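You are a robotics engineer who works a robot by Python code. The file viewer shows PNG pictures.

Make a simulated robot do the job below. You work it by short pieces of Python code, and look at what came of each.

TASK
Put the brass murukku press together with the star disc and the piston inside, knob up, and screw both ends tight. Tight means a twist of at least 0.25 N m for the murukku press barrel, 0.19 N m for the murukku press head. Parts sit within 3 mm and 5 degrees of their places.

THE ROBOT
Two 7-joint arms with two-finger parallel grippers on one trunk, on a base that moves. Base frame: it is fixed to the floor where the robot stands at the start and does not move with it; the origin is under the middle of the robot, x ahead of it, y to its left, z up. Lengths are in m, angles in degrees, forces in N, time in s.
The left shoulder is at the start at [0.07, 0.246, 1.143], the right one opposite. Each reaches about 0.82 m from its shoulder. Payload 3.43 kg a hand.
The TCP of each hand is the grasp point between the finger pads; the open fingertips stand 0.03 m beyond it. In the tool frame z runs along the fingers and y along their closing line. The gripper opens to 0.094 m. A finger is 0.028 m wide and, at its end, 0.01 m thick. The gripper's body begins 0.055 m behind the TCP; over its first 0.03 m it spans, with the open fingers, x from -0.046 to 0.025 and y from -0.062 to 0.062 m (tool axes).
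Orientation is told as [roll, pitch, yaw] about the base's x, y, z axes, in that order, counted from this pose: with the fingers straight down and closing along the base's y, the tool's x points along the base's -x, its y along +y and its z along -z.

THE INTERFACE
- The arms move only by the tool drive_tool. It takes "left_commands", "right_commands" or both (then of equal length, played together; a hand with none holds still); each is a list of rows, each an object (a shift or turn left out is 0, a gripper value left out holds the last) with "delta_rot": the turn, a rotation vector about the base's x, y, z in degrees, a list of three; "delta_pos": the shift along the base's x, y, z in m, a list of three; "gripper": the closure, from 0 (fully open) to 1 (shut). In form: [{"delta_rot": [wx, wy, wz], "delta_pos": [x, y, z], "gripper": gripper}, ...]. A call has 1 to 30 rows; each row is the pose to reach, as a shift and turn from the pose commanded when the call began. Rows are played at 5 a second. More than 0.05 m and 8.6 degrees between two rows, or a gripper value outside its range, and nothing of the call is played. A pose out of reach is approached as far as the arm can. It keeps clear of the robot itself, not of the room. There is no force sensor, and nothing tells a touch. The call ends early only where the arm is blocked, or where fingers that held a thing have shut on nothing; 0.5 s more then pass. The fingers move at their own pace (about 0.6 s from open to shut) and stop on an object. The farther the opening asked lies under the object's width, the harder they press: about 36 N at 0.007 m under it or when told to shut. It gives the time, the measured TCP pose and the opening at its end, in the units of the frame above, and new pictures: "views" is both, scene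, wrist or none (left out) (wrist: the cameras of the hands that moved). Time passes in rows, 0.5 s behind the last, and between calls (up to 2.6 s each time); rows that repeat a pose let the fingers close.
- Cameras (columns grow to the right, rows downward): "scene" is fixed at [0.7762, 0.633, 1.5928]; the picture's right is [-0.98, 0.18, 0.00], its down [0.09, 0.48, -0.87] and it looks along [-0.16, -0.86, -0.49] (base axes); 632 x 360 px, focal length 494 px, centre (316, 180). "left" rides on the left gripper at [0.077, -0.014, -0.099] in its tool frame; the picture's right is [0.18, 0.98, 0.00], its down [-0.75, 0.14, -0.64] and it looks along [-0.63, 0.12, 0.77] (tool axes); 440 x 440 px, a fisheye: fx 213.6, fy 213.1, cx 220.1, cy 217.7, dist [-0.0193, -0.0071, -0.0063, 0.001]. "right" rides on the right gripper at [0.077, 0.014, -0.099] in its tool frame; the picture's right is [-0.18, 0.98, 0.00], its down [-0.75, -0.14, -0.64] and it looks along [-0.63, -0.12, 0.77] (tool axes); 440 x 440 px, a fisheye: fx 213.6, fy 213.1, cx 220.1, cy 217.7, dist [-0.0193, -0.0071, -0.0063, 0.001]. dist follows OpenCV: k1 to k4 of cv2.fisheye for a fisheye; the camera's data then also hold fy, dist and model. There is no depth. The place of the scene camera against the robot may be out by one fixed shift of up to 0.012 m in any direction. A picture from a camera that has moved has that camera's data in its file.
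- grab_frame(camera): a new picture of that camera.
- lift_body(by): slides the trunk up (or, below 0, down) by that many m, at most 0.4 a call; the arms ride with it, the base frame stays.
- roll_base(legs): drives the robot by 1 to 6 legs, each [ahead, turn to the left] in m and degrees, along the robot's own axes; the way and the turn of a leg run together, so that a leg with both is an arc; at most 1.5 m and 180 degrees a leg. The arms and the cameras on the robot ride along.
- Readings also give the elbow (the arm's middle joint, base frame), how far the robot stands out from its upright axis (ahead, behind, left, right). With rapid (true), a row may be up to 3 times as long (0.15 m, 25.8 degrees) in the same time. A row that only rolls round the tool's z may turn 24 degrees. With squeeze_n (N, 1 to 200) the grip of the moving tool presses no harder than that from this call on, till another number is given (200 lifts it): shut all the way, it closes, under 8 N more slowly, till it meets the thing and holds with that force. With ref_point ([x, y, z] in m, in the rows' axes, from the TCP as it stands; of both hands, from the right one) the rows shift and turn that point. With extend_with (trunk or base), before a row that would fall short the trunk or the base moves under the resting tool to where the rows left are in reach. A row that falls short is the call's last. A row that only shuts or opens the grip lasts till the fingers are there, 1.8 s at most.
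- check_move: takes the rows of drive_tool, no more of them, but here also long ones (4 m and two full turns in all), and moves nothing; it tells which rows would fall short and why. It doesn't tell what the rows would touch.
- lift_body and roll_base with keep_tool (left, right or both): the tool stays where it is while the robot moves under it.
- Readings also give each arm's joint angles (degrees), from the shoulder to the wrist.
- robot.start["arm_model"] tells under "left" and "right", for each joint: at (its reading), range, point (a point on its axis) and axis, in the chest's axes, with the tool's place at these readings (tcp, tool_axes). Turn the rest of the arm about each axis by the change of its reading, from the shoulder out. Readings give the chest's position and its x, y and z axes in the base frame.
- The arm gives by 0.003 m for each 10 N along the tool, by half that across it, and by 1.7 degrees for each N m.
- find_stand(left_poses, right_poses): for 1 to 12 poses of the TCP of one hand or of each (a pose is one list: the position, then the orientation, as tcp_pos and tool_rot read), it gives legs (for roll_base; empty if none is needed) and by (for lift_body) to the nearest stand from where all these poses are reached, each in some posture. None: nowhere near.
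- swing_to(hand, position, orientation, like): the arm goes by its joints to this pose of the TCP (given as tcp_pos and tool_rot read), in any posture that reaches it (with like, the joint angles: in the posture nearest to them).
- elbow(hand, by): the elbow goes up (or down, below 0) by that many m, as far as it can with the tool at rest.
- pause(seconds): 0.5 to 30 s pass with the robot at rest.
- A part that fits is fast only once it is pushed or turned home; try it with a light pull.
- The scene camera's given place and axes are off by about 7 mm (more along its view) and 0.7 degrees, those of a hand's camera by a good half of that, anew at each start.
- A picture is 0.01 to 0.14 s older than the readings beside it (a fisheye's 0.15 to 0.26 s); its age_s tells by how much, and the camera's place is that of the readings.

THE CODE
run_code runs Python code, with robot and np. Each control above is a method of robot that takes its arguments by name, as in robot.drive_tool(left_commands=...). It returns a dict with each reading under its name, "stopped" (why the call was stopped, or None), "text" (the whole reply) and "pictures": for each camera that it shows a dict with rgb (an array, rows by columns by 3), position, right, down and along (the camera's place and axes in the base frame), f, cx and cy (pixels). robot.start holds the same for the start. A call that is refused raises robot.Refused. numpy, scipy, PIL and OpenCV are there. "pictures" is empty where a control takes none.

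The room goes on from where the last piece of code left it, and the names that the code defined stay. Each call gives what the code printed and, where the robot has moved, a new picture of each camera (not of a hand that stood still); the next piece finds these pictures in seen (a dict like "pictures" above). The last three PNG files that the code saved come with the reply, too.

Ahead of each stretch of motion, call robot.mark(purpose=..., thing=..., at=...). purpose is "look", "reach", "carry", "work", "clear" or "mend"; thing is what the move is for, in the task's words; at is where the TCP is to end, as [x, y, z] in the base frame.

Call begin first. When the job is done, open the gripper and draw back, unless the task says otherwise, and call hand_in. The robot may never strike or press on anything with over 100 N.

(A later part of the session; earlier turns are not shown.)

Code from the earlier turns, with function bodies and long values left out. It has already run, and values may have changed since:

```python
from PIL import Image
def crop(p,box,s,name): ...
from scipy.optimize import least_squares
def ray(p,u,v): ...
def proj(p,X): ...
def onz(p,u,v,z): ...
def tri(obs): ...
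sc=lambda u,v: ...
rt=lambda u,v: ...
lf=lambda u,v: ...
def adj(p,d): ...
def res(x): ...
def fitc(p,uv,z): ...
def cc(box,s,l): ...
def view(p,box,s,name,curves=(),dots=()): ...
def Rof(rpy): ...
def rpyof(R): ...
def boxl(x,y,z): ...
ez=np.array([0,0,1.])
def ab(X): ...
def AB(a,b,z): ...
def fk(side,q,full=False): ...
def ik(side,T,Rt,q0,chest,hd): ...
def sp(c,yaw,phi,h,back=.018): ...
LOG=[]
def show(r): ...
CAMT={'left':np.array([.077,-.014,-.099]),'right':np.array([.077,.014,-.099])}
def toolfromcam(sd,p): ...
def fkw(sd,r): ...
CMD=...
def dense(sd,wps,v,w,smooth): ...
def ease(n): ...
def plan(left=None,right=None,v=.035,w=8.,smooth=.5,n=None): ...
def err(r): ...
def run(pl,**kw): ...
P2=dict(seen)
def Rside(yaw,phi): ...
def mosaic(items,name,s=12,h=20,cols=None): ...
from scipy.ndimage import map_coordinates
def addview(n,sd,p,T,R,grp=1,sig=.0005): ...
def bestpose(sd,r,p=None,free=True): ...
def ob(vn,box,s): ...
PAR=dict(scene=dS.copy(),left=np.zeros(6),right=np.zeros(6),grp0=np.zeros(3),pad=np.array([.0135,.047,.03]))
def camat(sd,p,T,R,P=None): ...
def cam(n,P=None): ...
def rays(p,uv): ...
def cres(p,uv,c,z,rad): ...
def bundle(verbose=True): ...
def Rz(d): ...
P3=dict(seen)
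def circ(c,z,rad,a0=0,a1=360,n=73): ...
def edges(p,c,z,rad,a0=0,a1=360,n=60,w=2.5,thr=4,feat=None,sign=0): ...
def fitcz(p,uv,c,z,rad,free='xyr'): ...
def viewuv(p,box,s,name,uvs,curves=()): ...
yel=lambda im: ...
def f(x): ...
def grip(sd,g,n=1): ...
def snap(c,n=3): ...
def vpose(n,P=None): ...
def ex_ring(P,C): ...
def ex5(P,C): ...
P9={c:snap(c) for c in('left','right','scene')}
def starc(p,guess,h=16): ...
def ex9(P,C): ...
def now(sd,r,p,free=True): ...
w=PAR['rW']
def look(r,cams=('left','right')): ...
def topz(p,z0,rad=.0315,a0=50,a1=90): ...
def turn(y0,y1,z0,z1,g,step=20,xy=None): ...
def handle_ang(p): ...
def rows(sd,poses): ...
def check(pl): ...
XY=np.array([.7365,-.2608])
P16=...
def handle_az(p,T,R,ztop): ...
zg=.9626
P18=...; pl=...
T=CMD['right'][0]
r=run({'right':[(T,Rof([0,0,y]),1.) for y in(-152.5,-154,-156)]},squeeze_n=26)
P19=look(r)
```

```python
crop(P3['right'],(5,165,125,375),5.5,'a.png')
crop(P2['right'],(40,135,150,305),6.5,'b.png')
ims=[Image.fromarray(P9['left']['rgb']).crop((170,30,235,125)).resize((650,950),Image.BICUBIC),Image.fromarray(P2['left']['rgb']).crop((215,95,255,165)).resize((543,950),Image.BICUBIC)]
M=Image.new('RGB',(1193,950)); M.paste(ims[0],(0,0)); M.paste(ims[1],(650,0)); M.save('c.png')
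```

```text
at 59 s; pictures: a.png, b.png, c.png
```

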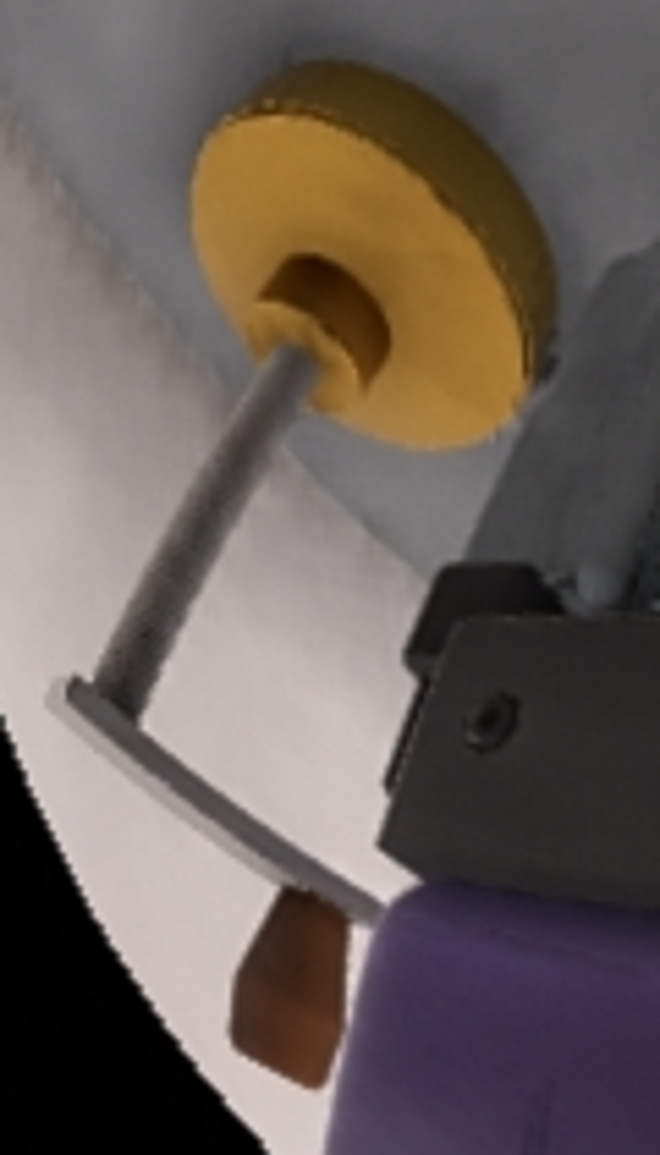

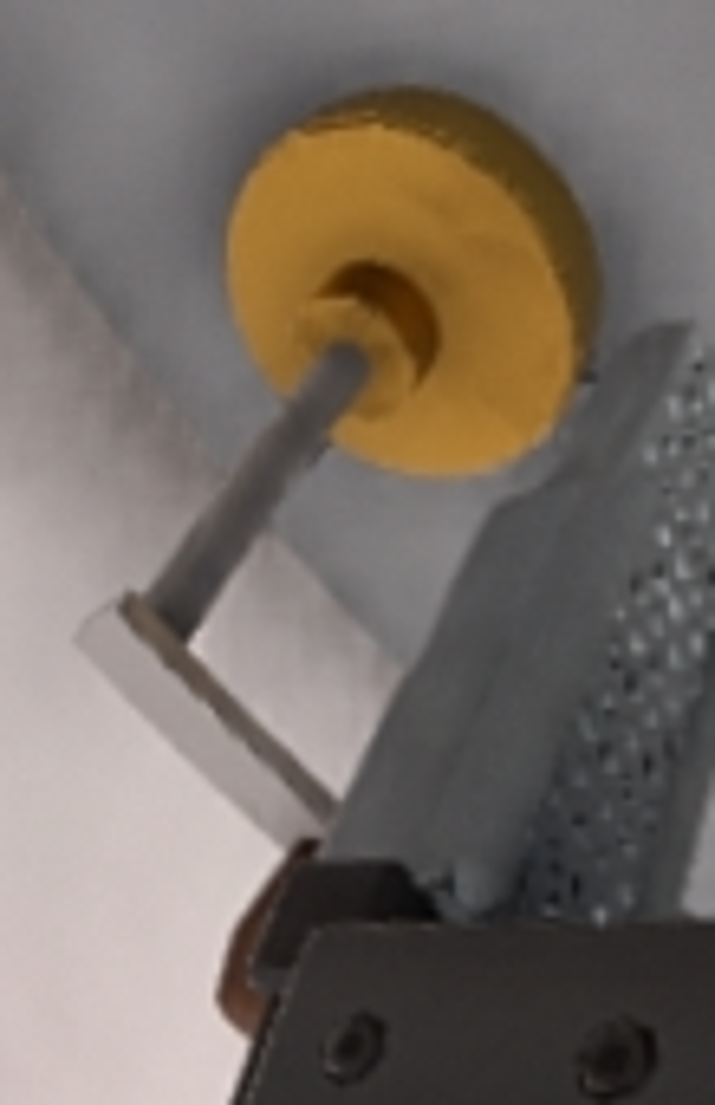

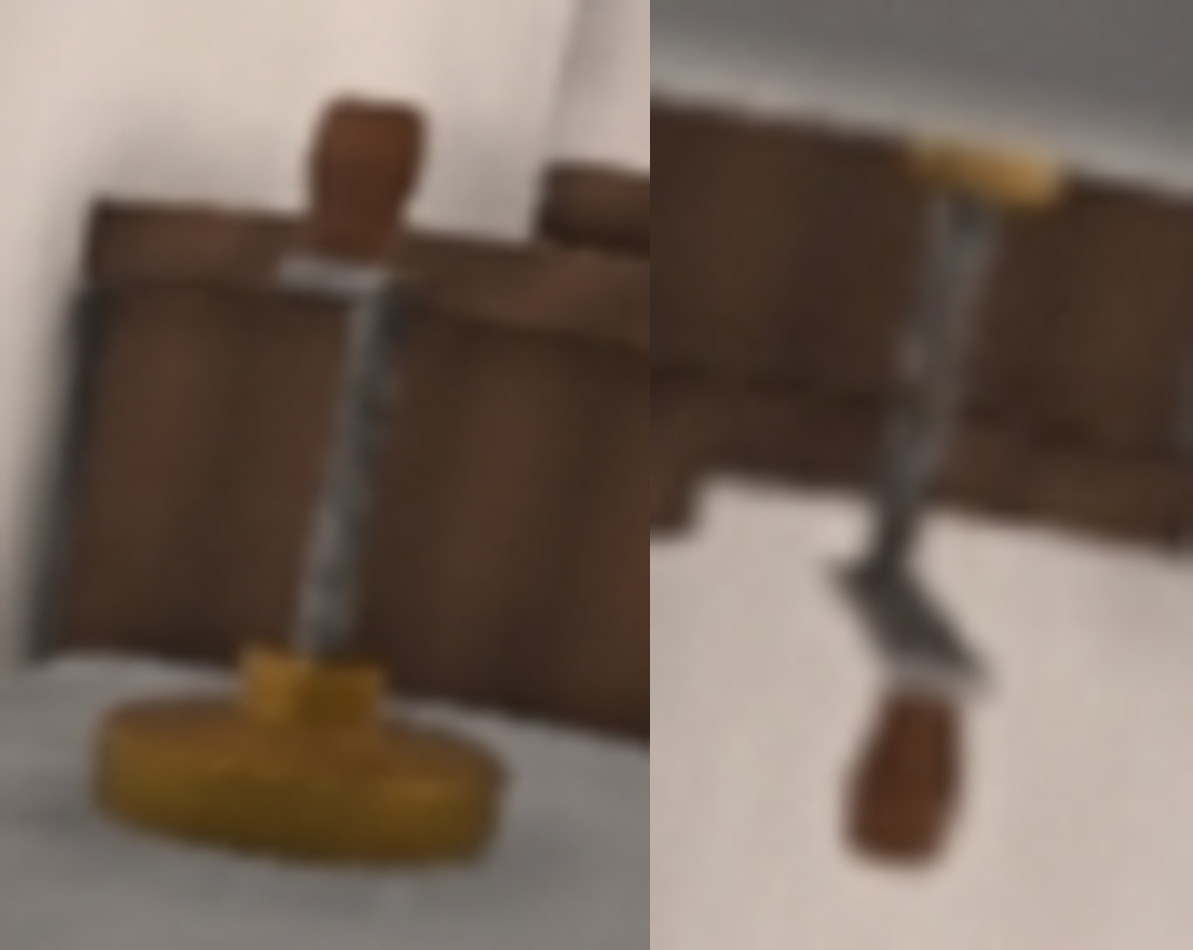

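```python
A3=lambda l:np.array(cc((5,165),5.5,l)); A2=lambda l:np.array(cc((40,135),6.5,l)); A9=lambda l:np.array(cc((170,30),10,l))
HO=[('r3','t',A3([(192,200),(220,128),(275,113),(370,148),(470,235),(525,350),(500,432),(430,450),(350,427),(215,290)])),
('r2','t',A2([(228,250),(270,155),(350,125),(460,158),(540,240),(575,350),(540,445),(450,477),(360,460),(260,360)])),
('r3','b',A3([(300,62),(350,62),(430,103),(500,175),(545,255)])),('r2','b',A2([(370,90),(430,90),(510,128),(570,195),(598,270)])),('l9','b',A9([(130,812),(220,845),(340,866),(450,862)])),
('r3','bb',A3([(290,260),(320,256),(360,282),(388,330)])),('r2','bb',A2([(335,275),(365,260),(410,280),(438,330)])),
('r3','bt',A3([(243,325),(270,298),(320,322),(358,372),(345,412)])),('r2','bt',A2([(297,335),(335,296),(385,318),(415,375),(385,418)])),('l9','bt',A9([(265,652),(365,664)]))]
def f(x):
    d=dict(t=(x[2],x[5]),b=(x[3],x[6]),bb=(x[2],x[7]),bt=(x[4],x[7]))
    return np.concatenate([cres(cam(vn),uv,x[:2],*d[k]) for vn,k,uv in HO]+[[(x[3]-.8503)/.0005]])
o=least_squares(f,[.731,-.552,.867,.85,.879,.037,.038,.012],x_scale=.001,loss='soft_l1'); print('head',o.x,np.abs(o.fun).mean()); HEAD=o.x.copy()
def t2(*obs): return tri([(cam(vn),*uv[0]) for vn,uv in obs])
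print('arm top corner',t2(('r3',A3([(65,692)])),('r2',A2([(118,605)]))),'arm far corner',t2(('r3',A3([(45,702)])),('r2',A2([(73,640)]))),'arm low corner',t2(('r3',A3([(76,675)])),('r2',A2([(130,590)]))))
print('knob top',t2(('r3',A3([(277,1068)])),('l9',A9([(375,98)]))),'knob bot',t2(('r3',A3([(315,895)])),('l9',A9([(350,262)]))))
# piston
Ap=lambda l:np.array(cc((190,70),5,l))
PO=[('r1','t',Ap([(80,175),(110,238),(165,255),(220,232),(245,170),(105,118),(215,115)])),('r1','k',Ap([(137,188),(162,213),(188,188),(162,162)])),
('s','t',np.array(cc((230,160),9,[(998,292),(1030,257),(1140,260),(1175,297),(1140,332),(1085,340),(1025,327)]))),('s','b',np.array(cc((230,160),9,[(1030,357),(1085,370),(1140,360)])))]
crop(P2['right'],(270,0,350,60),12,'a.png')
T,R=bestpose('right',LOG[-1],None,False); wd=.0633/2
G=[]
for sg in(1,-1): G+=boxl((-.0137,.0137),(sg*wd,sg*(wd+.01)),(.007,.0296))+boxl((-.0155,.0155),(sg*wd,sg*(wd+.0145)),(-.045,.007))
Dn=lambda G,T,R:[np.concatenate([np.linspace(g[i],g[i+1],10) for i in range(len(g)-1)])@R.T+T for g in G]
cl19=now('left',LOG[-1],P19['left'],False)[0]
view(cl19,(170,0,400,170),5,'b.png',Dn(G,T,R))
T,R=vpose('r4'); wd=.0638/2; G=[]
for sg in(1,-1): G+=boxl((-.0137,.0137),(sg*wd,sg*(wd+.01)),(.007,.0296))+boxl((-.0155,.0155),(sg*wd,sg*(wd+.0145)),(-.045,.007))
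G+=boxl((-.021,.021),(-.05,.05),(-.058,-.07))
view(cam('l4'),(90,0,220,160),7,'c.png',Dn(G,T,R))
```

```text
head [ 0.7353 -0.5521  0.8641  0.8503  0.8784  0.0378  0.039   0.0119] 0.5722427971811284
arm top corner (array([ 0.7246, -0.5587,  0.9549]), [0.0003, 0.0003]) arm far corner (array([ 0.7394, -0.5623,  0.9555]), [0.0003, 0.0003]) arm low corner (array([ 0.7248, -0.5584,  0.9517]), [0.0002, 0.0002])
knob top (array([ 0.7444, -0.5113,  0.9853]), [0.0002, 0.0002]) knob bot (array([ 0.7429, -0.5125,  0.9556]), [0.0, 0.0])
at 59 s; pictures: a.png, b.png, c.png
```

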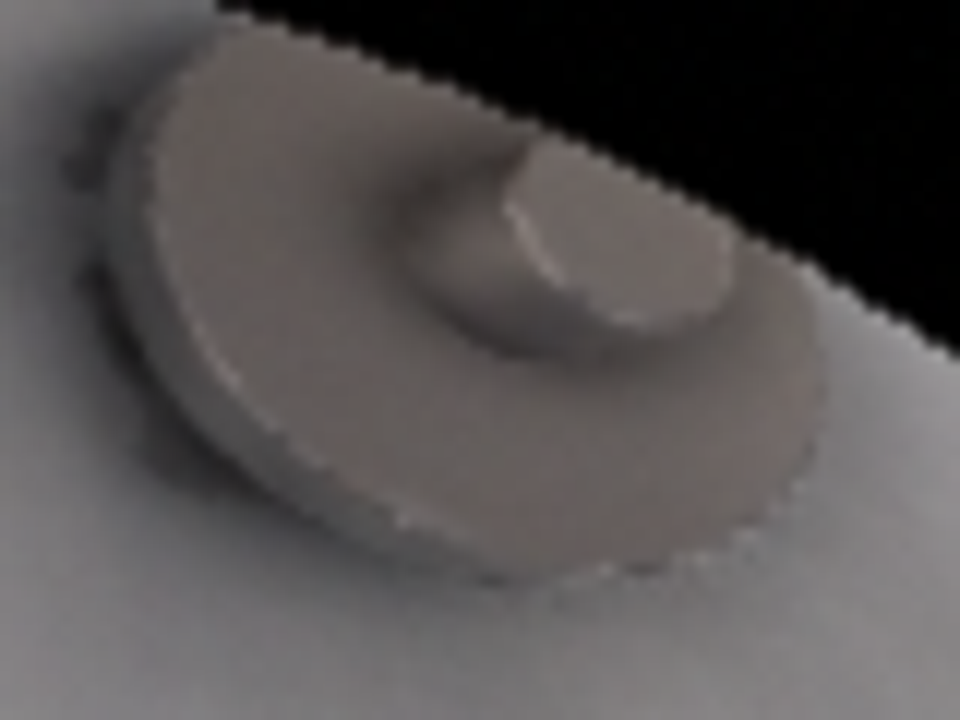

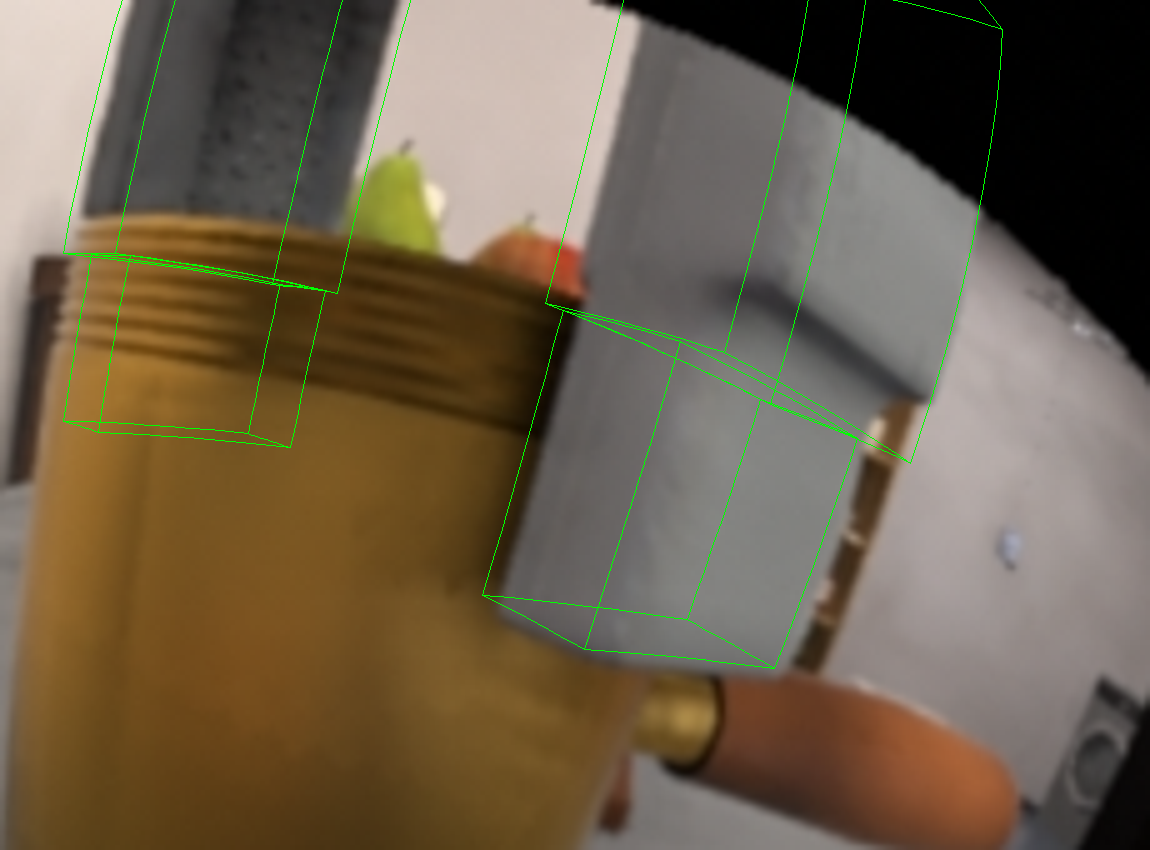

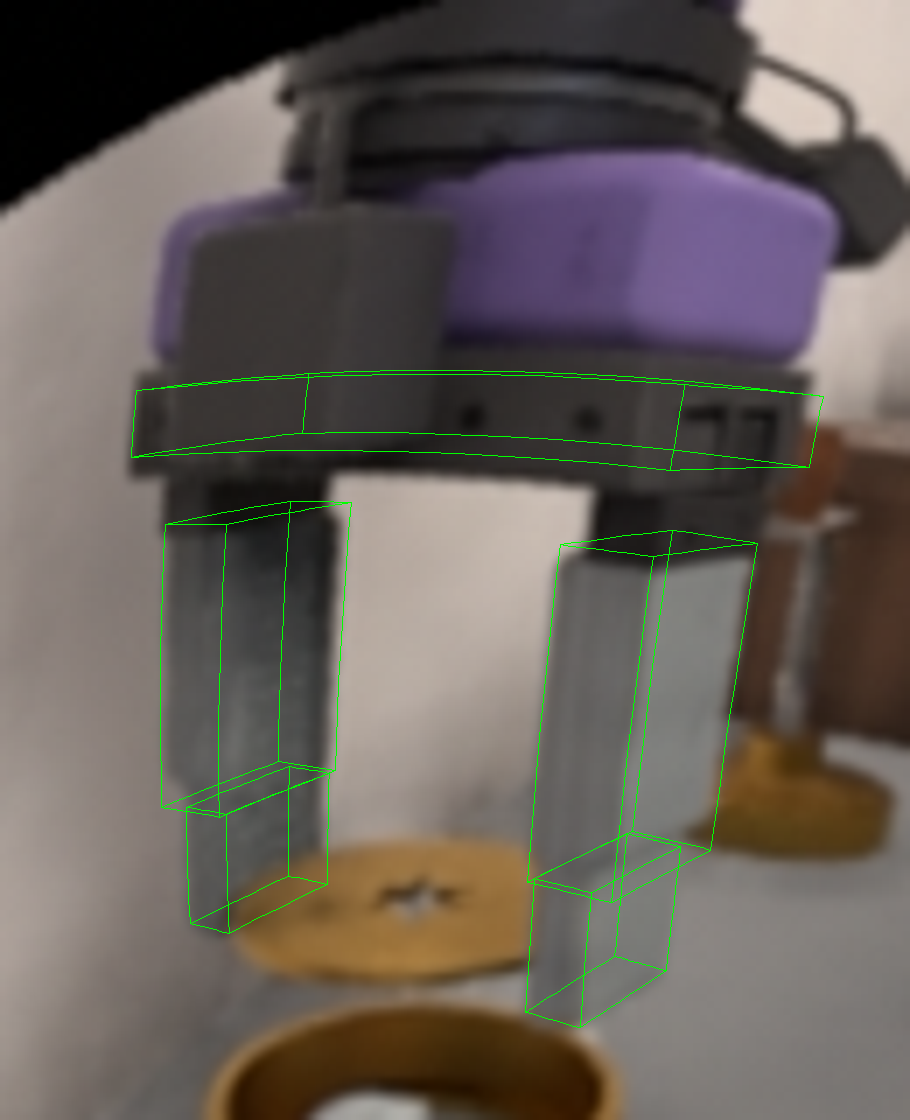

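```python
Aq=lambda l:np.array(cc((270,0),12,l))
PO+=[('r2','t',Aq([(175,90),(150,200),(200,340),(300,455),(420,535),(560,575),(720,545),(810,455),(825,340)])),('r2','k',Aq([(503,200),(550,275),(640,325),(715,305),(735,255)])),('r2','b',Aq([(103,220),(130,330),(220,445),(340,535)])),('r2','kb',Aq([(410,275),(460,335),(520,358)]))]
def f(x):
    d=dict(t=(x[2],x[5]),b=(x[3],x[5]),kb=(x[2],x[6]),k=(x[4],x[6]))
    return np.concatenate([cres(cam(vn),uv,x[:2],*d[k]) for vn,k,uv in PO]+[[(x[3]-.8503)/.001],(x[[0,1,4]]-PAR['p_pknob'])/.001])
o=least_squares(f,[.455,-.547,.863,.85,.883,.028,.008],x_scale=.001,loss='soft_l1'); print('piston',o.x,np.abs(o.fun).mean(),PAR['p_pknob']); PIS=o.x.copy()
T=CMD['right'][0]
def rollplan(wps,yaws,v=.04,w=8.4,g=None):
    pl=plan(right=[(x,) for x in wps],v=v); n=max(len(pl['right']),int(np.ceil(abs(yaws[1]-yaws[0])/w+1.99)))
    pl=plan(right=[(x,) for x in wps],v=v,n=n)
    return {'right':[(T,Rof([0,0,yaws[0]+(yaws[1]-yaws[0])*u]),gg if g is None else g(u)) for (T,R,gg),u in zip(pl['right'],ease(n))]}
pl=rollplan([T+ez*.05,[.52,-.48,1.0],[PIS[0],PIS[1],.965],[PIS[0],PIS[1],.928]],(-156,-50),g=lambda u:.08+.5*np.clip((u-.25)/.4,0,1))
pl['right']=grip('right',.08)+pl['right']
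check(pl)
```

```text
piston [ 0.4542 -0.5474  0.8628  0.8503  0.884   0.0281  0.0085] 0.23686516264191174 [ 0.455  -0.5473  0.8837]
16 rows: every row is in reach
at 59 s; pictures: scene
```

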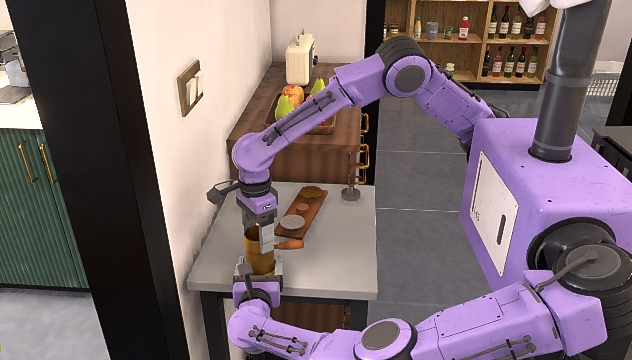

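```python
pl=rollplan([T+ez*.055,[.52,-.48,1.0],[PIS[0],PIS[1],.965],[PIS[0],PIS[1],.928]],(-156,-80),v=.038,g=lambda u:.08+.5*np.clip((u-.25)/.4,0,1))
pl['right']=grip('right',.08)+pl['right']
robot.mark(purpose='reach',thing='piston',at=[PIS[0],PIS[1],.9])
if check(pl): r=run(pl)
```

```text
17 rows: every row is in reach
left cmd [ 0.7383 -0.2447  0.8714] err mm [ 2.1 -0.8  0.1] fk [0.8 0.8 0.9] rot [-0.4   0.01 -0.1 ] [-0.43 -0.03 -0.04] w 0.0745 q [66.4, 8.1, 80.0, 50.1, 27.2, -54.1, 70.7]
right cmd [ 0.4542 -0.5474  0.928 ] err mm [ 1.  -1.3  0. ] fk [-0.2 -0.3 -0. ] rot [-0.18 -0.13 -0.2 ] [-0.15 -0.06 -0.12] w 0.0406 q [163.3, 22.8, -35.8, 121.7, -5.1, -37.1, 51.1]
t 63.7 stopped None chest [0.2019, -0.0176, 1.1435] [-0.723, 0.117]
at 64 s; pictures: scene, right
```

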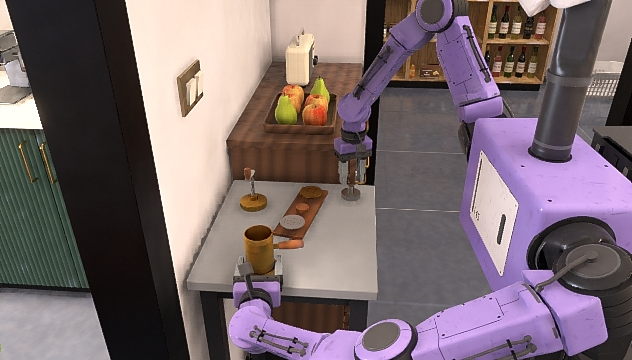

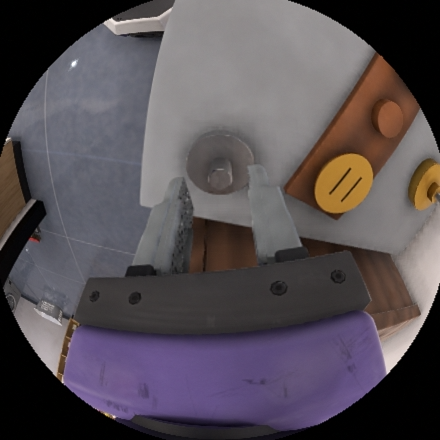

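```python
P20=look(r,('left','right','scene')); r20=r
cr,Tr_,Rr_=now('right',r,P20['right'])
view(cr,(170,110,270,220),9,'a.png',[],[circ(PIS,PIS[2],PIS[5]),circ(PIS,PIS[4],PIS[6],n=25)])
cl,Tl_,Rl_=now('left',r,P20['left'],False)
view(cl,(120,10,340,280),4,'b.png',[],[circ(w,.9555,.0315),circ(w,.8506,.0379)])
print(topz(P20['left'],.956,a0=30,a1=130))
```

```text
(array([ 0.7369, -0.2608,  0.956 ,  0.0315]), 0.67, 20)
at 64 s; pictures: a.png, b.png
```

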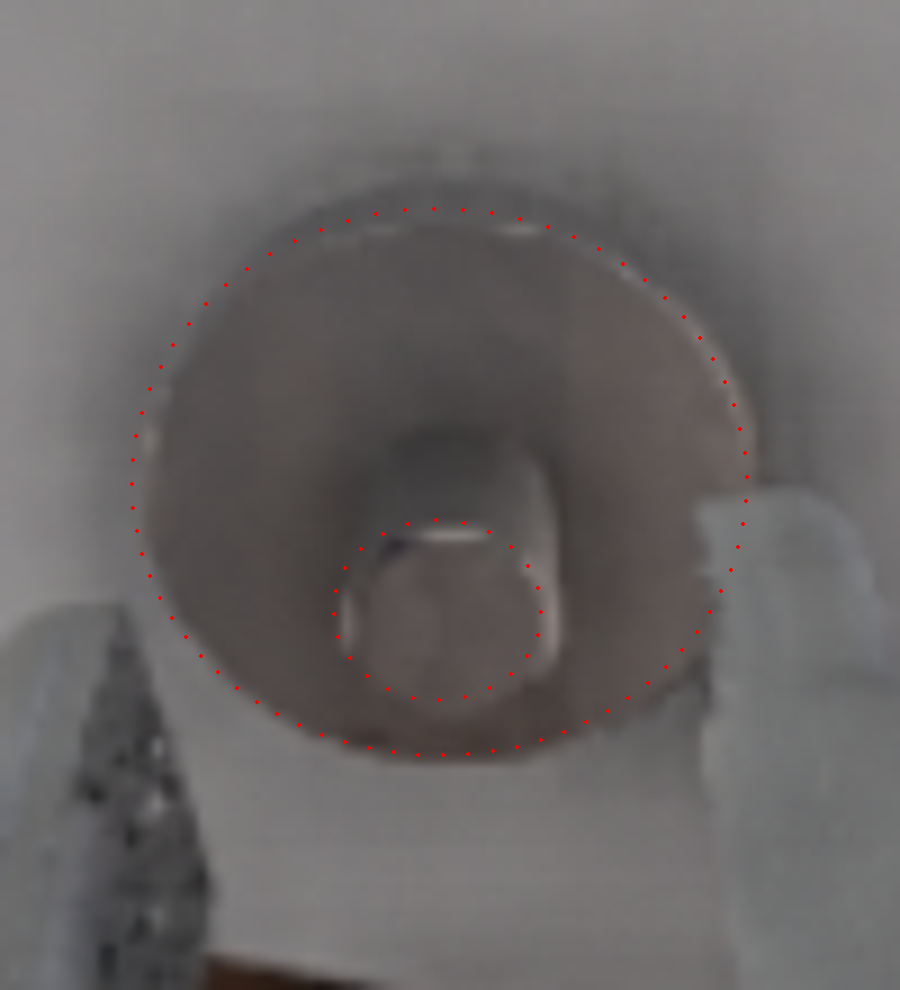

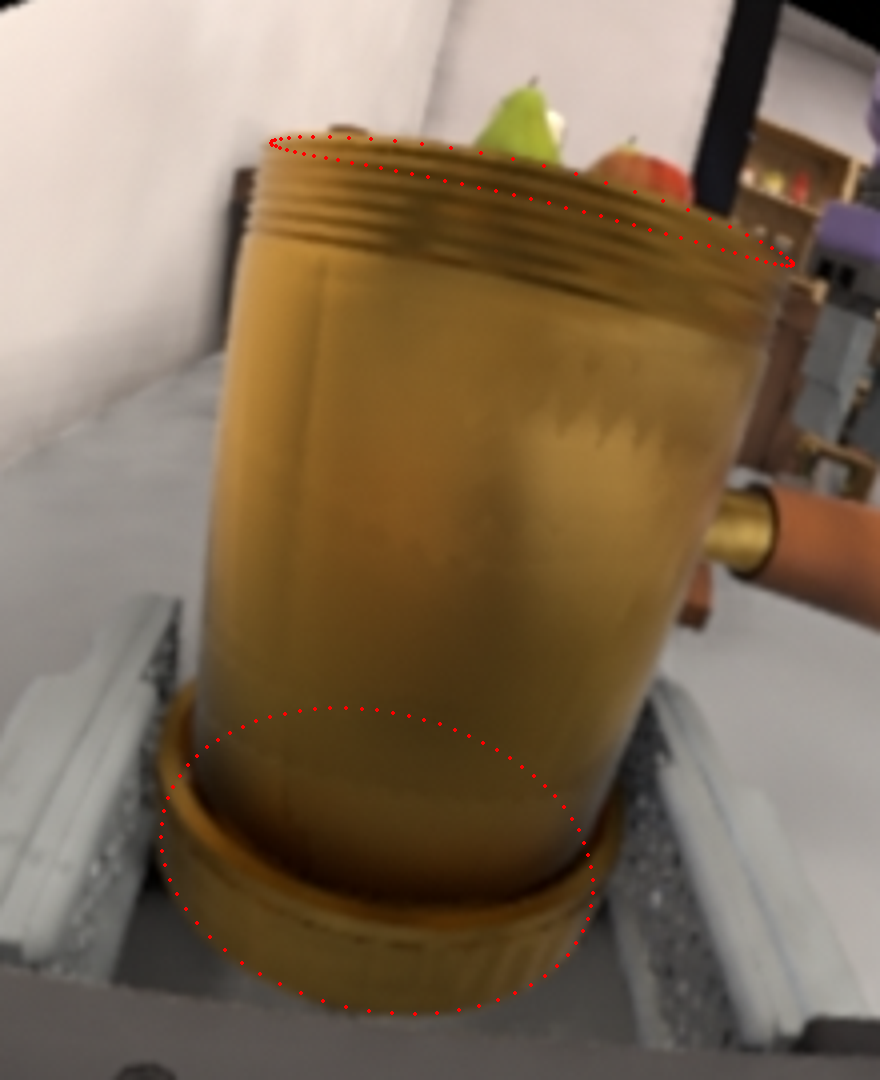

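```python
Ak=lambda l:np.array(cc((170,110),9,l))
k_=fitcz(cr,Ak([(340,620),(370,555),(450,528),(530,558),(562,620),(535,682),(455,715),(375,688)]),PIS,PIS[4],PIS[6]); t_=fitcz(cr,Ak([(143,440),(160,580),(300,725),(450,768),(600,735),(750,420),(700,325),(625,267),(520,224),(380,226)]),PIS,PIS[2],PIS[5])
print(k_,t_,Tr_)
pc=(k_[0][:2]+t_[0][:2])/2
Tp=np.r_[CMD['right'][0][:2]+pc-Tr_[:2],.902]; print(Tp)
pl=plan(right=[(Tp,)],v=.02); pl['right']+=[(Tp,CMD['right'][1],1.)]
r=run(pl,squeeze_n=200); P21=look(r,('right',)); r21=r
assert .013<r['right_width']<.02
robot.mark(purpose='carry',thing='piston',at=[.7365,-.2608,.912])
pl=plan(right=[(Tp+ez*.07,),([.58,-.42,1.035],),(np.r_[XY,1.04],),(np.r_[XY,1.0165],)],v=.038); pl['right']+=[pl['right'][-1]]
if check(pl): r=run(pl)
```

```text
(array([ 0.4552, -0.5484,  0.884 ,  0.009 ]), 0.15, 8) (array([ 0.4554, -0.5485,  0.8628,  0.0283]), 0.14, 10) [ 0.4544 -0.5476  0.9277]
[ 0.4551 -0.5482  0.902 ]
left cmd [ 0.7383 -0.2447  0.8714] err mm [ 2.1 -0.8  0.1] fk [0.8 0.8 0.9] rot [-0.5   0.04 -0.1 ] [-0.43 -0.03 -0.04] w 0.0745 q [66.4, 8.1, 80.0, 50.1, 27.2, -54.1, 70.7]
right cmd [ 0.4551 -0.5482  0.902 ] err mm [ 1.   0.5 -1.4] fk [ 0.7  0.3 -0.4] rot [-0.08 -0.12 -0.2 ] [-0.13 -0.17 -0.12] w 0.0169 q [158.8, 25.1, -34.6, 120.8, -6.4, -32.5, 50.1]
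t 65.3 stopped None chest [0.2019, -0.0176, 1.1435] [-0.723, 0.117]
17 rows: every row is in reach
left cmd [ 0.7383 -0.2447  0.8714] err mm [ 2.2 -0.9  0.1] fk [0.3 0.4 0.6] rot [-0.4   0.03 -0.1 ] [-0.42  0.14 -0.04] w 0.0745 q [66.4, 8.1, 80.0, 50.2, 27.2, -54.0, 70.8]
right cmd [ 0.7365 -0.2608  1.0165] err mm [ 2.5 -1.3 -1.4] fk [ 0.8 -0.1  0.8] rot [-0.08 -0.12 -0.2 ] [-0.09 -0.13 -0.08] w 0.0168 q [141.8, -10.9, 4.8, 80.8, 25.8, -70.6, 97.0]
t 69.0 stopped None chest [0.2021, -0.0174, 1.1431] [-0.723, 0.117]
at 69 s; pictures: scene, right
```

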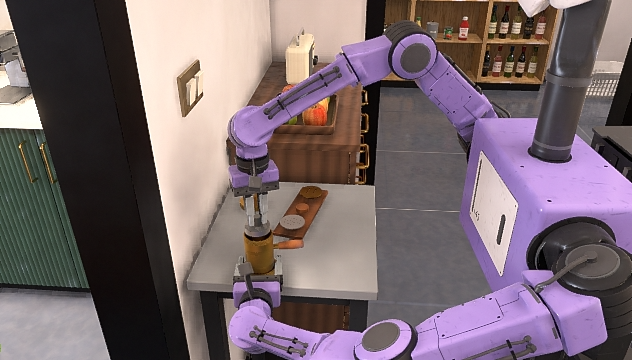

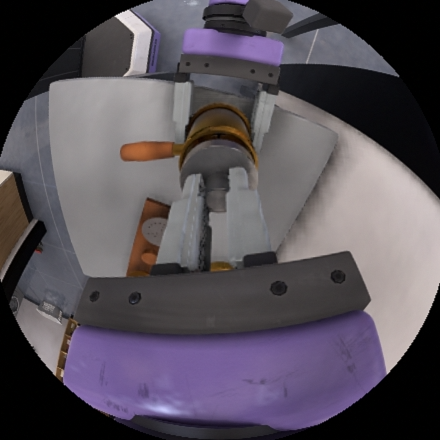

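```python
P22=look(r,('left','right','scene')); r22=r
cr,Tr_,Rr_=now('right',r,P22['right']); cl,Tl_,Rl_=now('left',r,P22['left'],False)
_,T21,R21=now('right',r21,P21['right']); pt=R21.T@(np.r_[pc,.8503]-T21); pt[1]=0; Q=Tr_+Rr_@pt; print(pt,Q,Tr_)
D=[circ(Q,Q[2],.0283),circ(Q,Q[2]+.0125,.0283),circ(w,.9555,.0315)]
view(cr,(165,95,275,215),8,'a.png',[],D+[circ(w,.9555,.0297)])
view(cl,(165,0,345,110),6,'b.png',[],D)
crop(P22['right'],(165,95,275,215),8,'c.png')
```

```text
[-0.0002  0.      0.0511] [ 0.7376 -0.2614  0.9656] [ 0.7375 -0.2611  1.0167]
at 69 s; pictures: a.png, b.png, c.png
```

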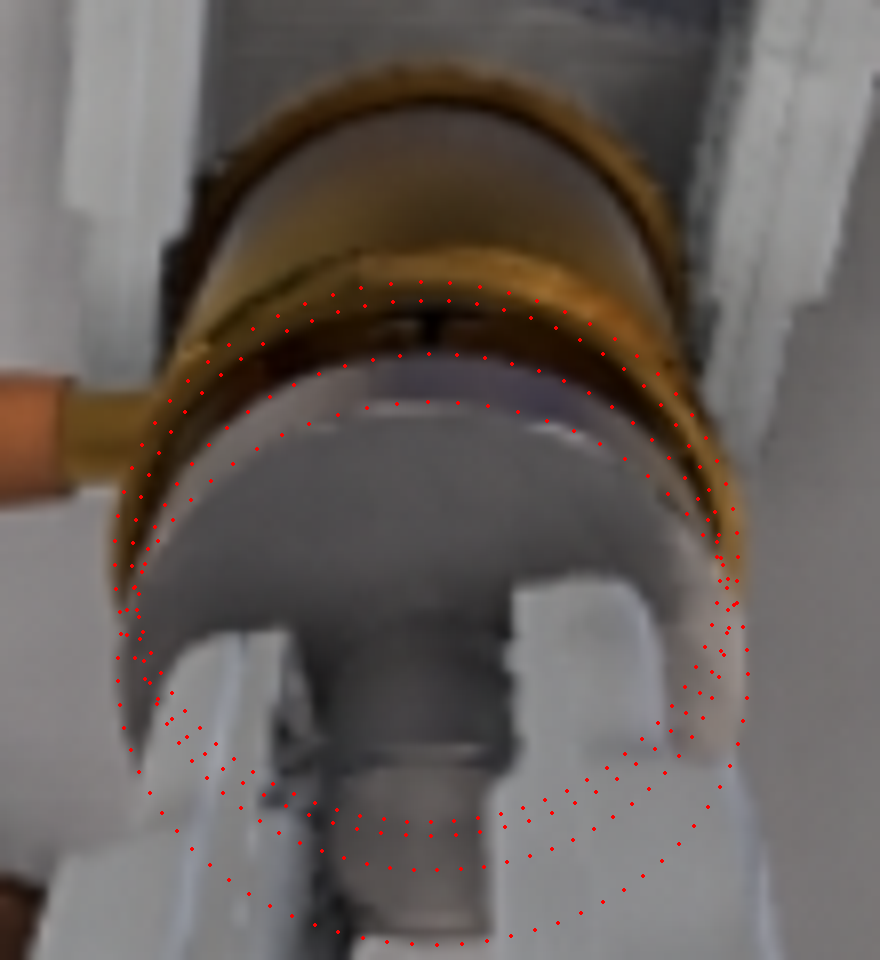

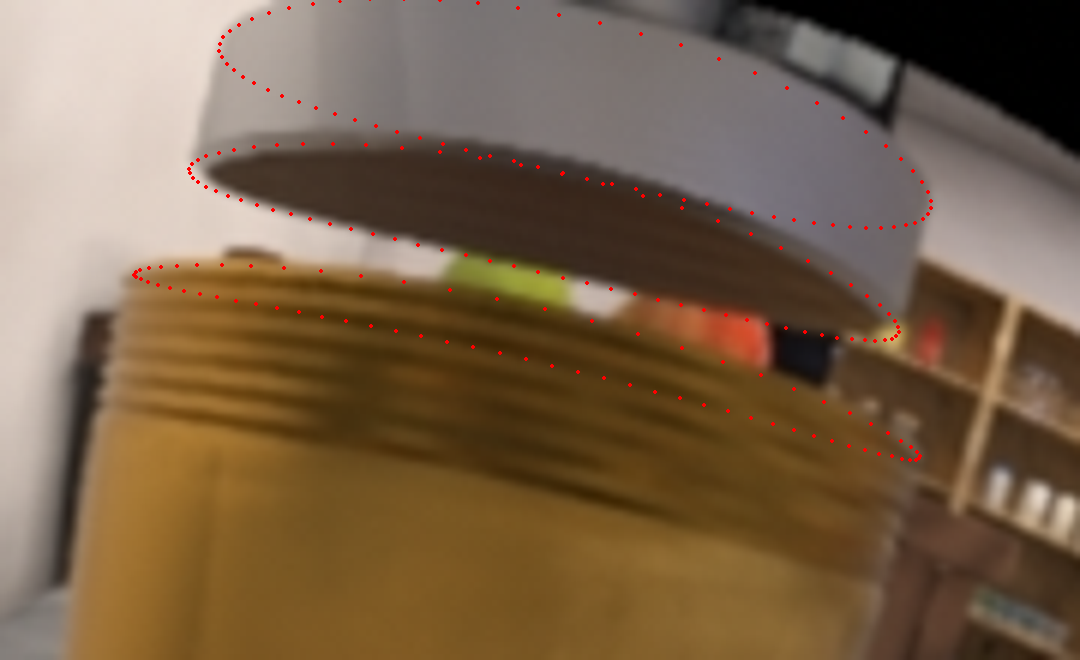

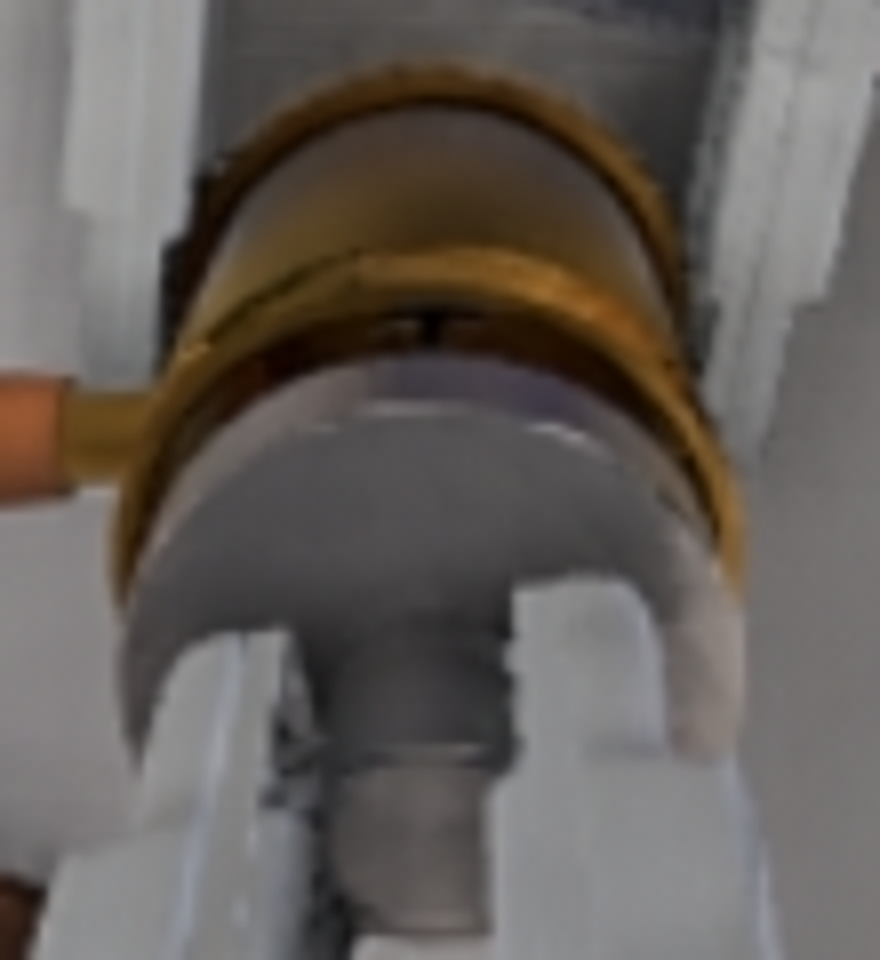

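```python
XP=np.array([.7363,-.2608])
r=run(plan(right=[(np.r_[XP,.948],)],v=.014))
e=fkw('right',r)[0]-CMD['right'][0]
P23=look(r)
crop(P23['right'],(145,120,295,280),6,'a.png')
```

```text
left cmd [ 0.7383 -0.2447  0.8714] err mm [ 2.2 -0.9  0.1] fk [0.3 0.4 0.6] rot [-0.5   0.06 -0.  ] [-0.43  0.04 -0.05] w 0.0745 q [66.4, 8.1, 80.0, 50.2, 27.2, -54.0, 70.7]
right cmd [ 0.7363 -0.2608  0.948 ] err mm [ 1.7 -0.7 -0.4] fk [ 0.3 -0.5  0.3] rot [-0.08 -0.12 -0.2 ] [-0.18 -0.12 -0.07] w 0.0168 q [134.9, -12.2, 3.7, 82.3, 23.6, -60.5, 93.1]
t 70.8 stopped None chest [0.2021, -0.0176, 1.1431] [-0.723, 0.117]
at 71 s; pictures: scene, right, a.png
```

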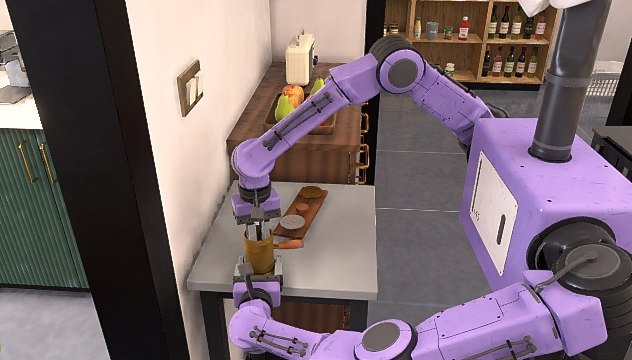

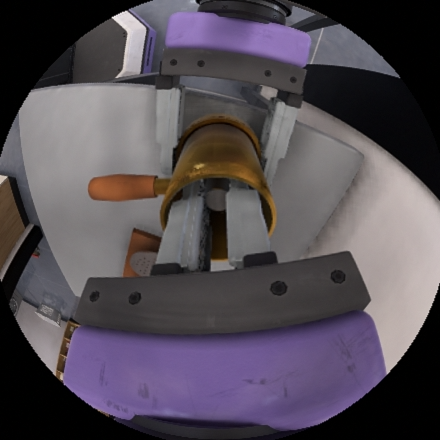

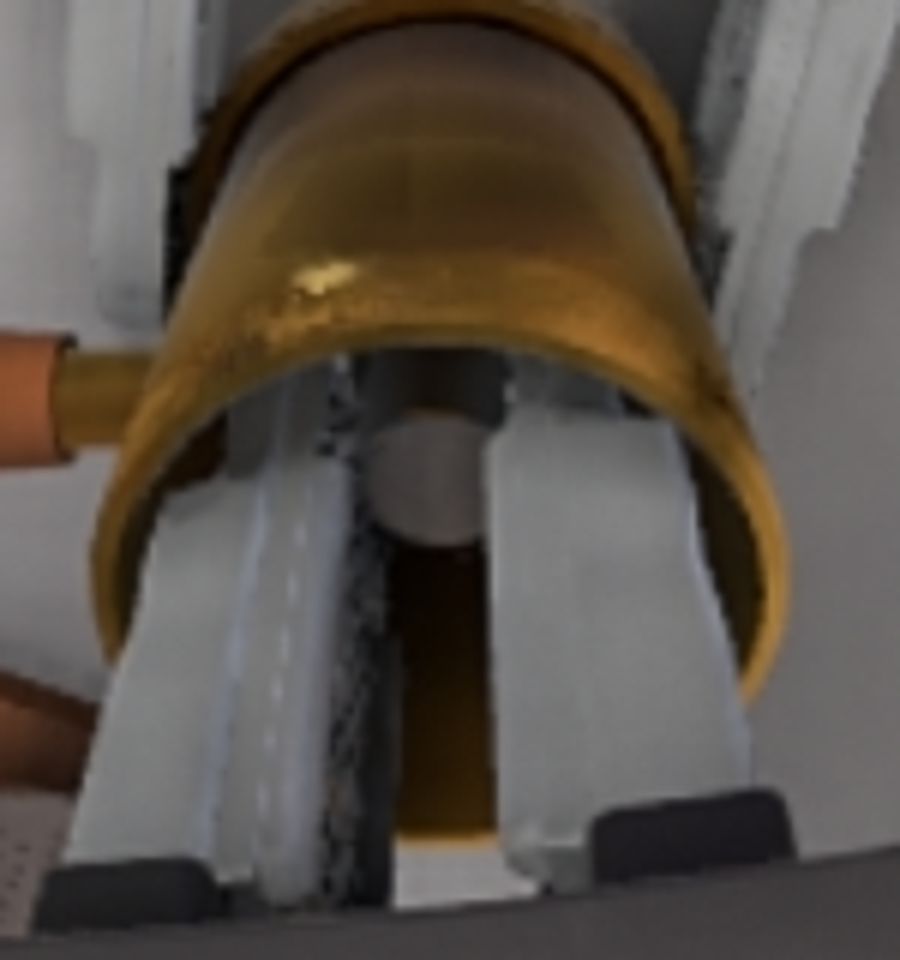

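```python
r=run(plan(right=[(np.r_[XP,.9135],)],v=.014))
e=fkw('right',r)[0]-CMD['right'][0]
if abs(e[2])<.002:
    r=run({'right':grip('right',.785)})
P24=look(r)
crop(P24['right'],(125,120,315,300),5,'a.png')
```

```text
left cmd [ 0.7383 -0.2447  0.8714] err mm [ 2.3 -0.9  0.1] fk [0.8 0.8 0.5] rot [-0.5   0.05 -0.1 ] [-0.43 -0.03 -0.04] w 0.0745 q [66.4, 8.1, 80.0, 50.1, 27.2, -54.1, 70.7]
right cmd [ 0.7363 -0.2608  0.9135] err mm [ 2.  -0.8 -1.1] fk [0.4 0.2 0.2] rot [-0.08 -0.12 -0.2 ] [-0.16 -0.15 -0.09] w 0.0168 q [130.7, -12.8, 3.1, 81.8, 22.7, -56.1, 91.6]
t 72.2 stopped None chest [0.2021, -0.0176, 1.1431] [-0.723, 0.117]
left cmd [ 0.7383 -0.2447  0.8714] err mm [ 2.3 -0.8  0.1] fk [0.9 0.7 0.5] rot [-0.4   0.05 -0.2 ] [-0.42  0.14 -0.11] w 0.0745 q [66.4, 8.0, 80.0, 49.9, 27.2, -54.3, 71.0]
right cmd [ 0.7363 -0.2608  0.9135] err mm [ 2.1 -0.9 -0.9] fk [ 0.5 -0.2  0.4] rot [-0.18 -0.13 -0.1 ] [-0.09 -0.16 -0.07] w 0.0196 q [130.7, -12.7, 3.1, 81.8, 22.7, -56.1, 91.5]
t 72.8 stopped None chest [0.2021, -0.0176, 1.1431] [-0.723, 0.117]
at 73 s; pictures: scene, right, a.png
```

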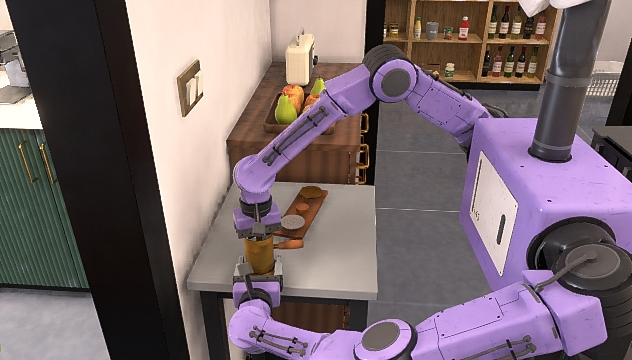

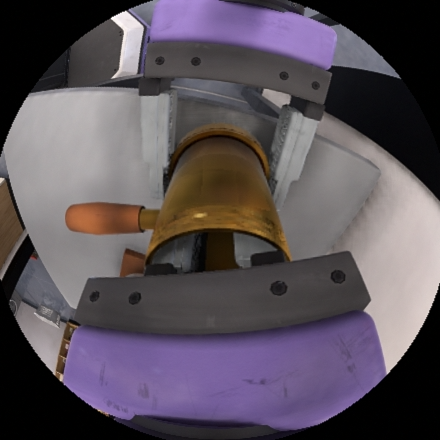

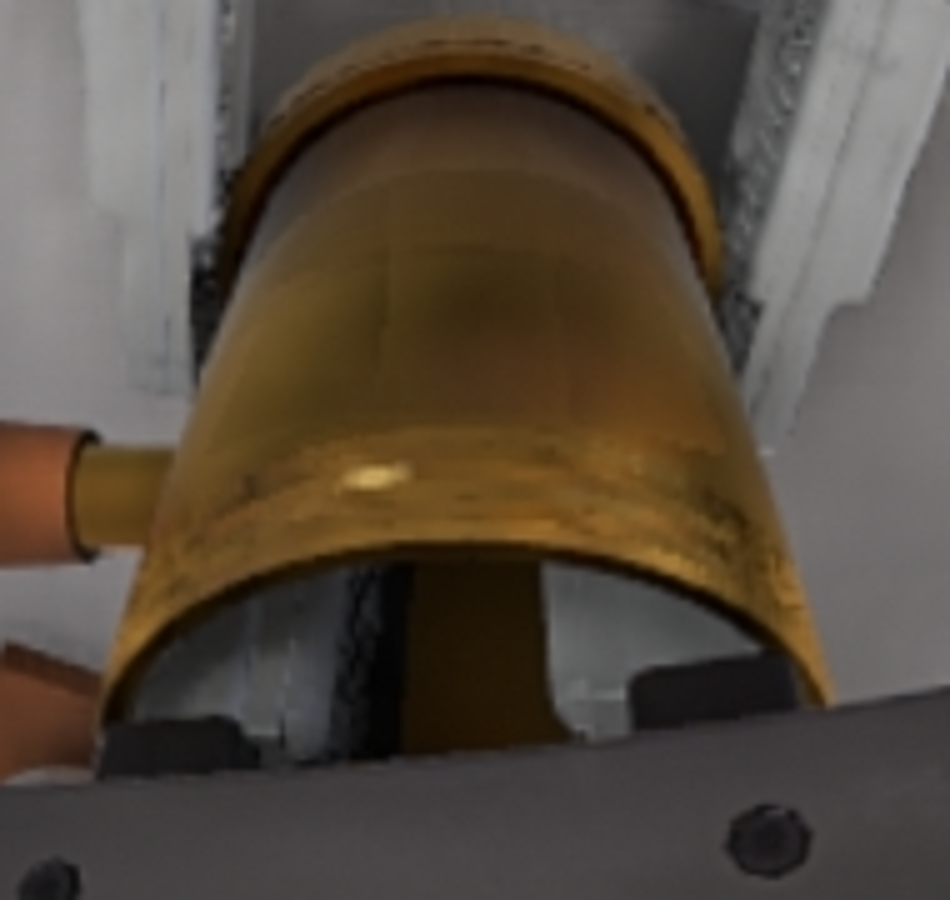

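```python
robot.mark(purpose='clear',thing='piston',at=[.736,-.338,1.04])
R=Rof([0,0,-86]); Tv=np.r_[XP,1.04]-(R@CAMT['right'])*[1,1,0]; print(Tv)
pl=plan(right=[(np.r_[XP,.995],),(np.r_[XP,1.04],None,.7),(Tv,R,.55)],v=.025)
if check(pl): r=run(pl)
```

```text
[ 0.7277 -0.3386  1.04  ]
11 rows: every row is in reach
left cmd [ 0.7383 -0.2447  0.8714] err mm [ 2.5 -0.7  0. ] fk [1.5 0.6 1.3] rot [-0.59  0.09  0.  ] [-0.54  0.09  0.13] w 0.0745 q [66.4, 8.1, 80.1, 50.1, 27.3, -54.0, 70.7]
right cmd [ 0.7277 -0.3386  1.04  ] err mm [ 1.9 -2.  -1.3] fk [-0.  -0.5 -0.3] rot [-0.11  0.09 -0.1 ] [-0.1   0.1  -0.04] w 0.0413 q [143.6, -4.7, -1.5, 81.2, 25.7, -73.7, 95.8]
t 75.6 stopped None chest [0.2021, -0.0174, 1.1431] [-0.723, 0.117]
at 76 s; pictures: scene, right
```

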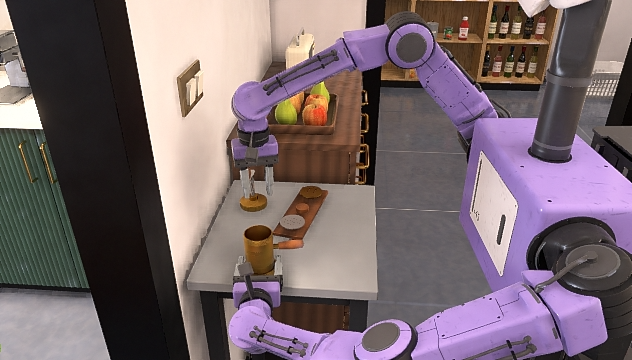

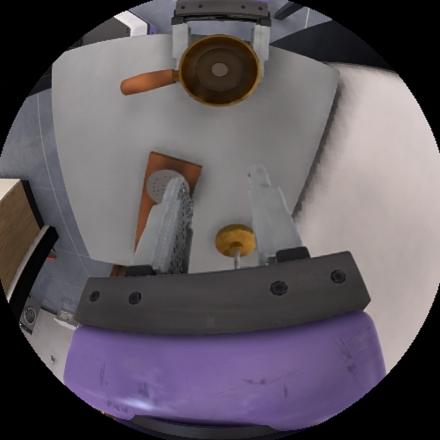

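```python
P25=look(r,('left','right','scene')); r25=r
cr,Tr_,Rr_=now('right',r,P25['right'])
c2=dict(cr,rgb=np.clip(255*(cr['rgb']/255.)**.55,0,255).astype(np.uint8))
view(c2,(190,20,300,130),9,'a.png',[],[circ(w,.9555,.0322),circ(w,.855+.0125,.028,n=37),circ(w,.855+.0337,.009,n=13)])
print(cr['position'])
```

```text
[ 0.7382 -0.2627  1.1331]
at 76 s; pictures: a.png
```

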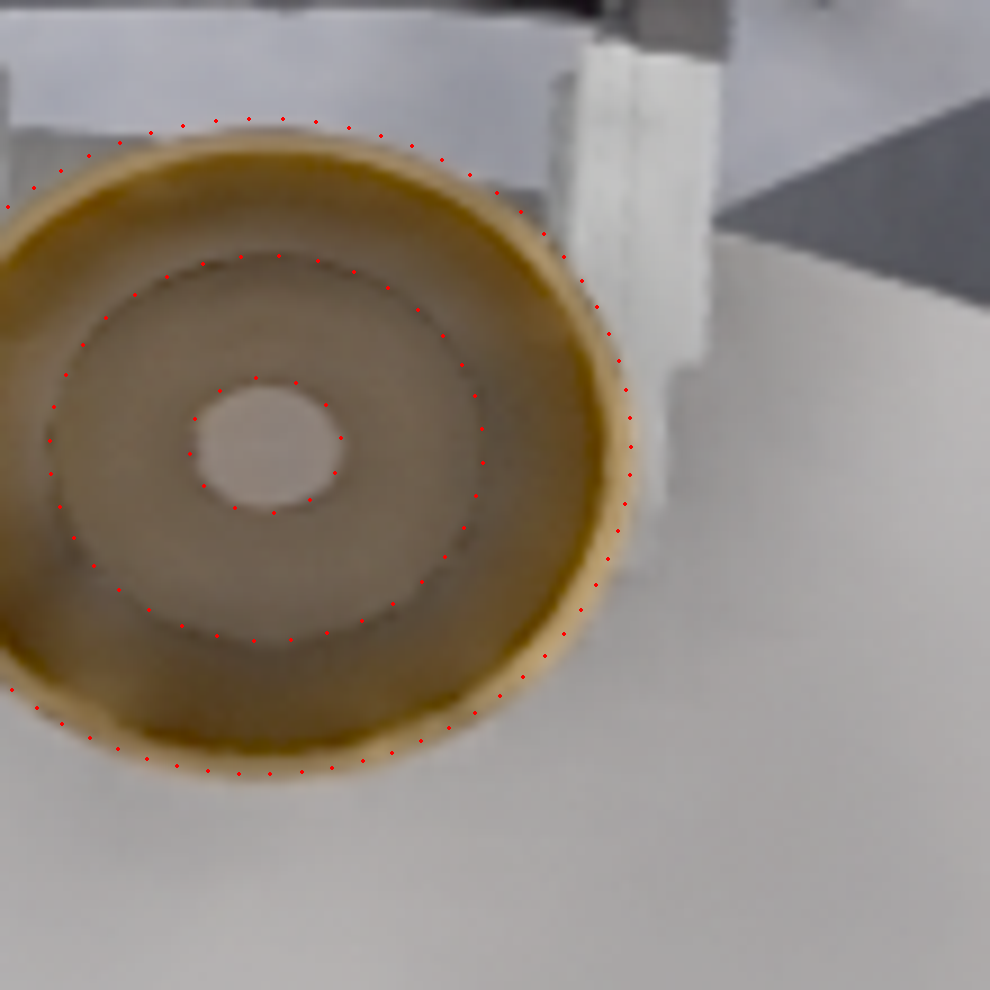

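```python
bt_=fitcz(cr,edges(cr,w,.9555,.0297,0,350,36,w=2.5,sign=1,feat=lambda im:im[...,1]),w,.9555,.0297); print(bt_)
HC=np.array([.7340,-.5530]); YH=-103.6
robot.mark(purpose='reach',thing='murukku press head',at=[HC[0],HC[1],.902])
pl=plan(right=[(np.r_[HC+[.005,.02],1.03],Rof([0,0,YH]),.42),(np.r_[HC,1.0],),(np.r_[HC,.948],)],v=.035); pl['right']+=[pl['right'][-1]]
if check(pl): r=run(pl)
```

```text
(array([ 0.737 , -0.2616,  0.9555,  0.0299]), 0.2, 36)
12 rows: every row is in reach
left cmd [ 0.7383 -0.2447  0.8714] err mm [ 2.4 -0.7  0. ] fk [0.5 0.3 1.6] rot [-0.49  0.09  0.1 ] [-0.61  0.07 -0.05] w 0.0745 q [66.4, 8.1, 80.1, 50.2, 27.3, -54.1, 70.7]
right cmd [ 0.734 -0.553  0.948] err mm [ 1.7 -0.5 -1.3] fk [-0.1  0.6 -1.5] rot [ 0.1  -0.02  0.3 ] [ 0.04 -0.03  0.25] w 0.0553 q [120.2, 14.4, -13.1, 55.7, 25.8, -75.0, 93.3]
t 78.2 stopped None chest [0.2021, -0.0176, 1.1431] [-0.723, 0.117]
at 78 s; pictures: scene, right
```

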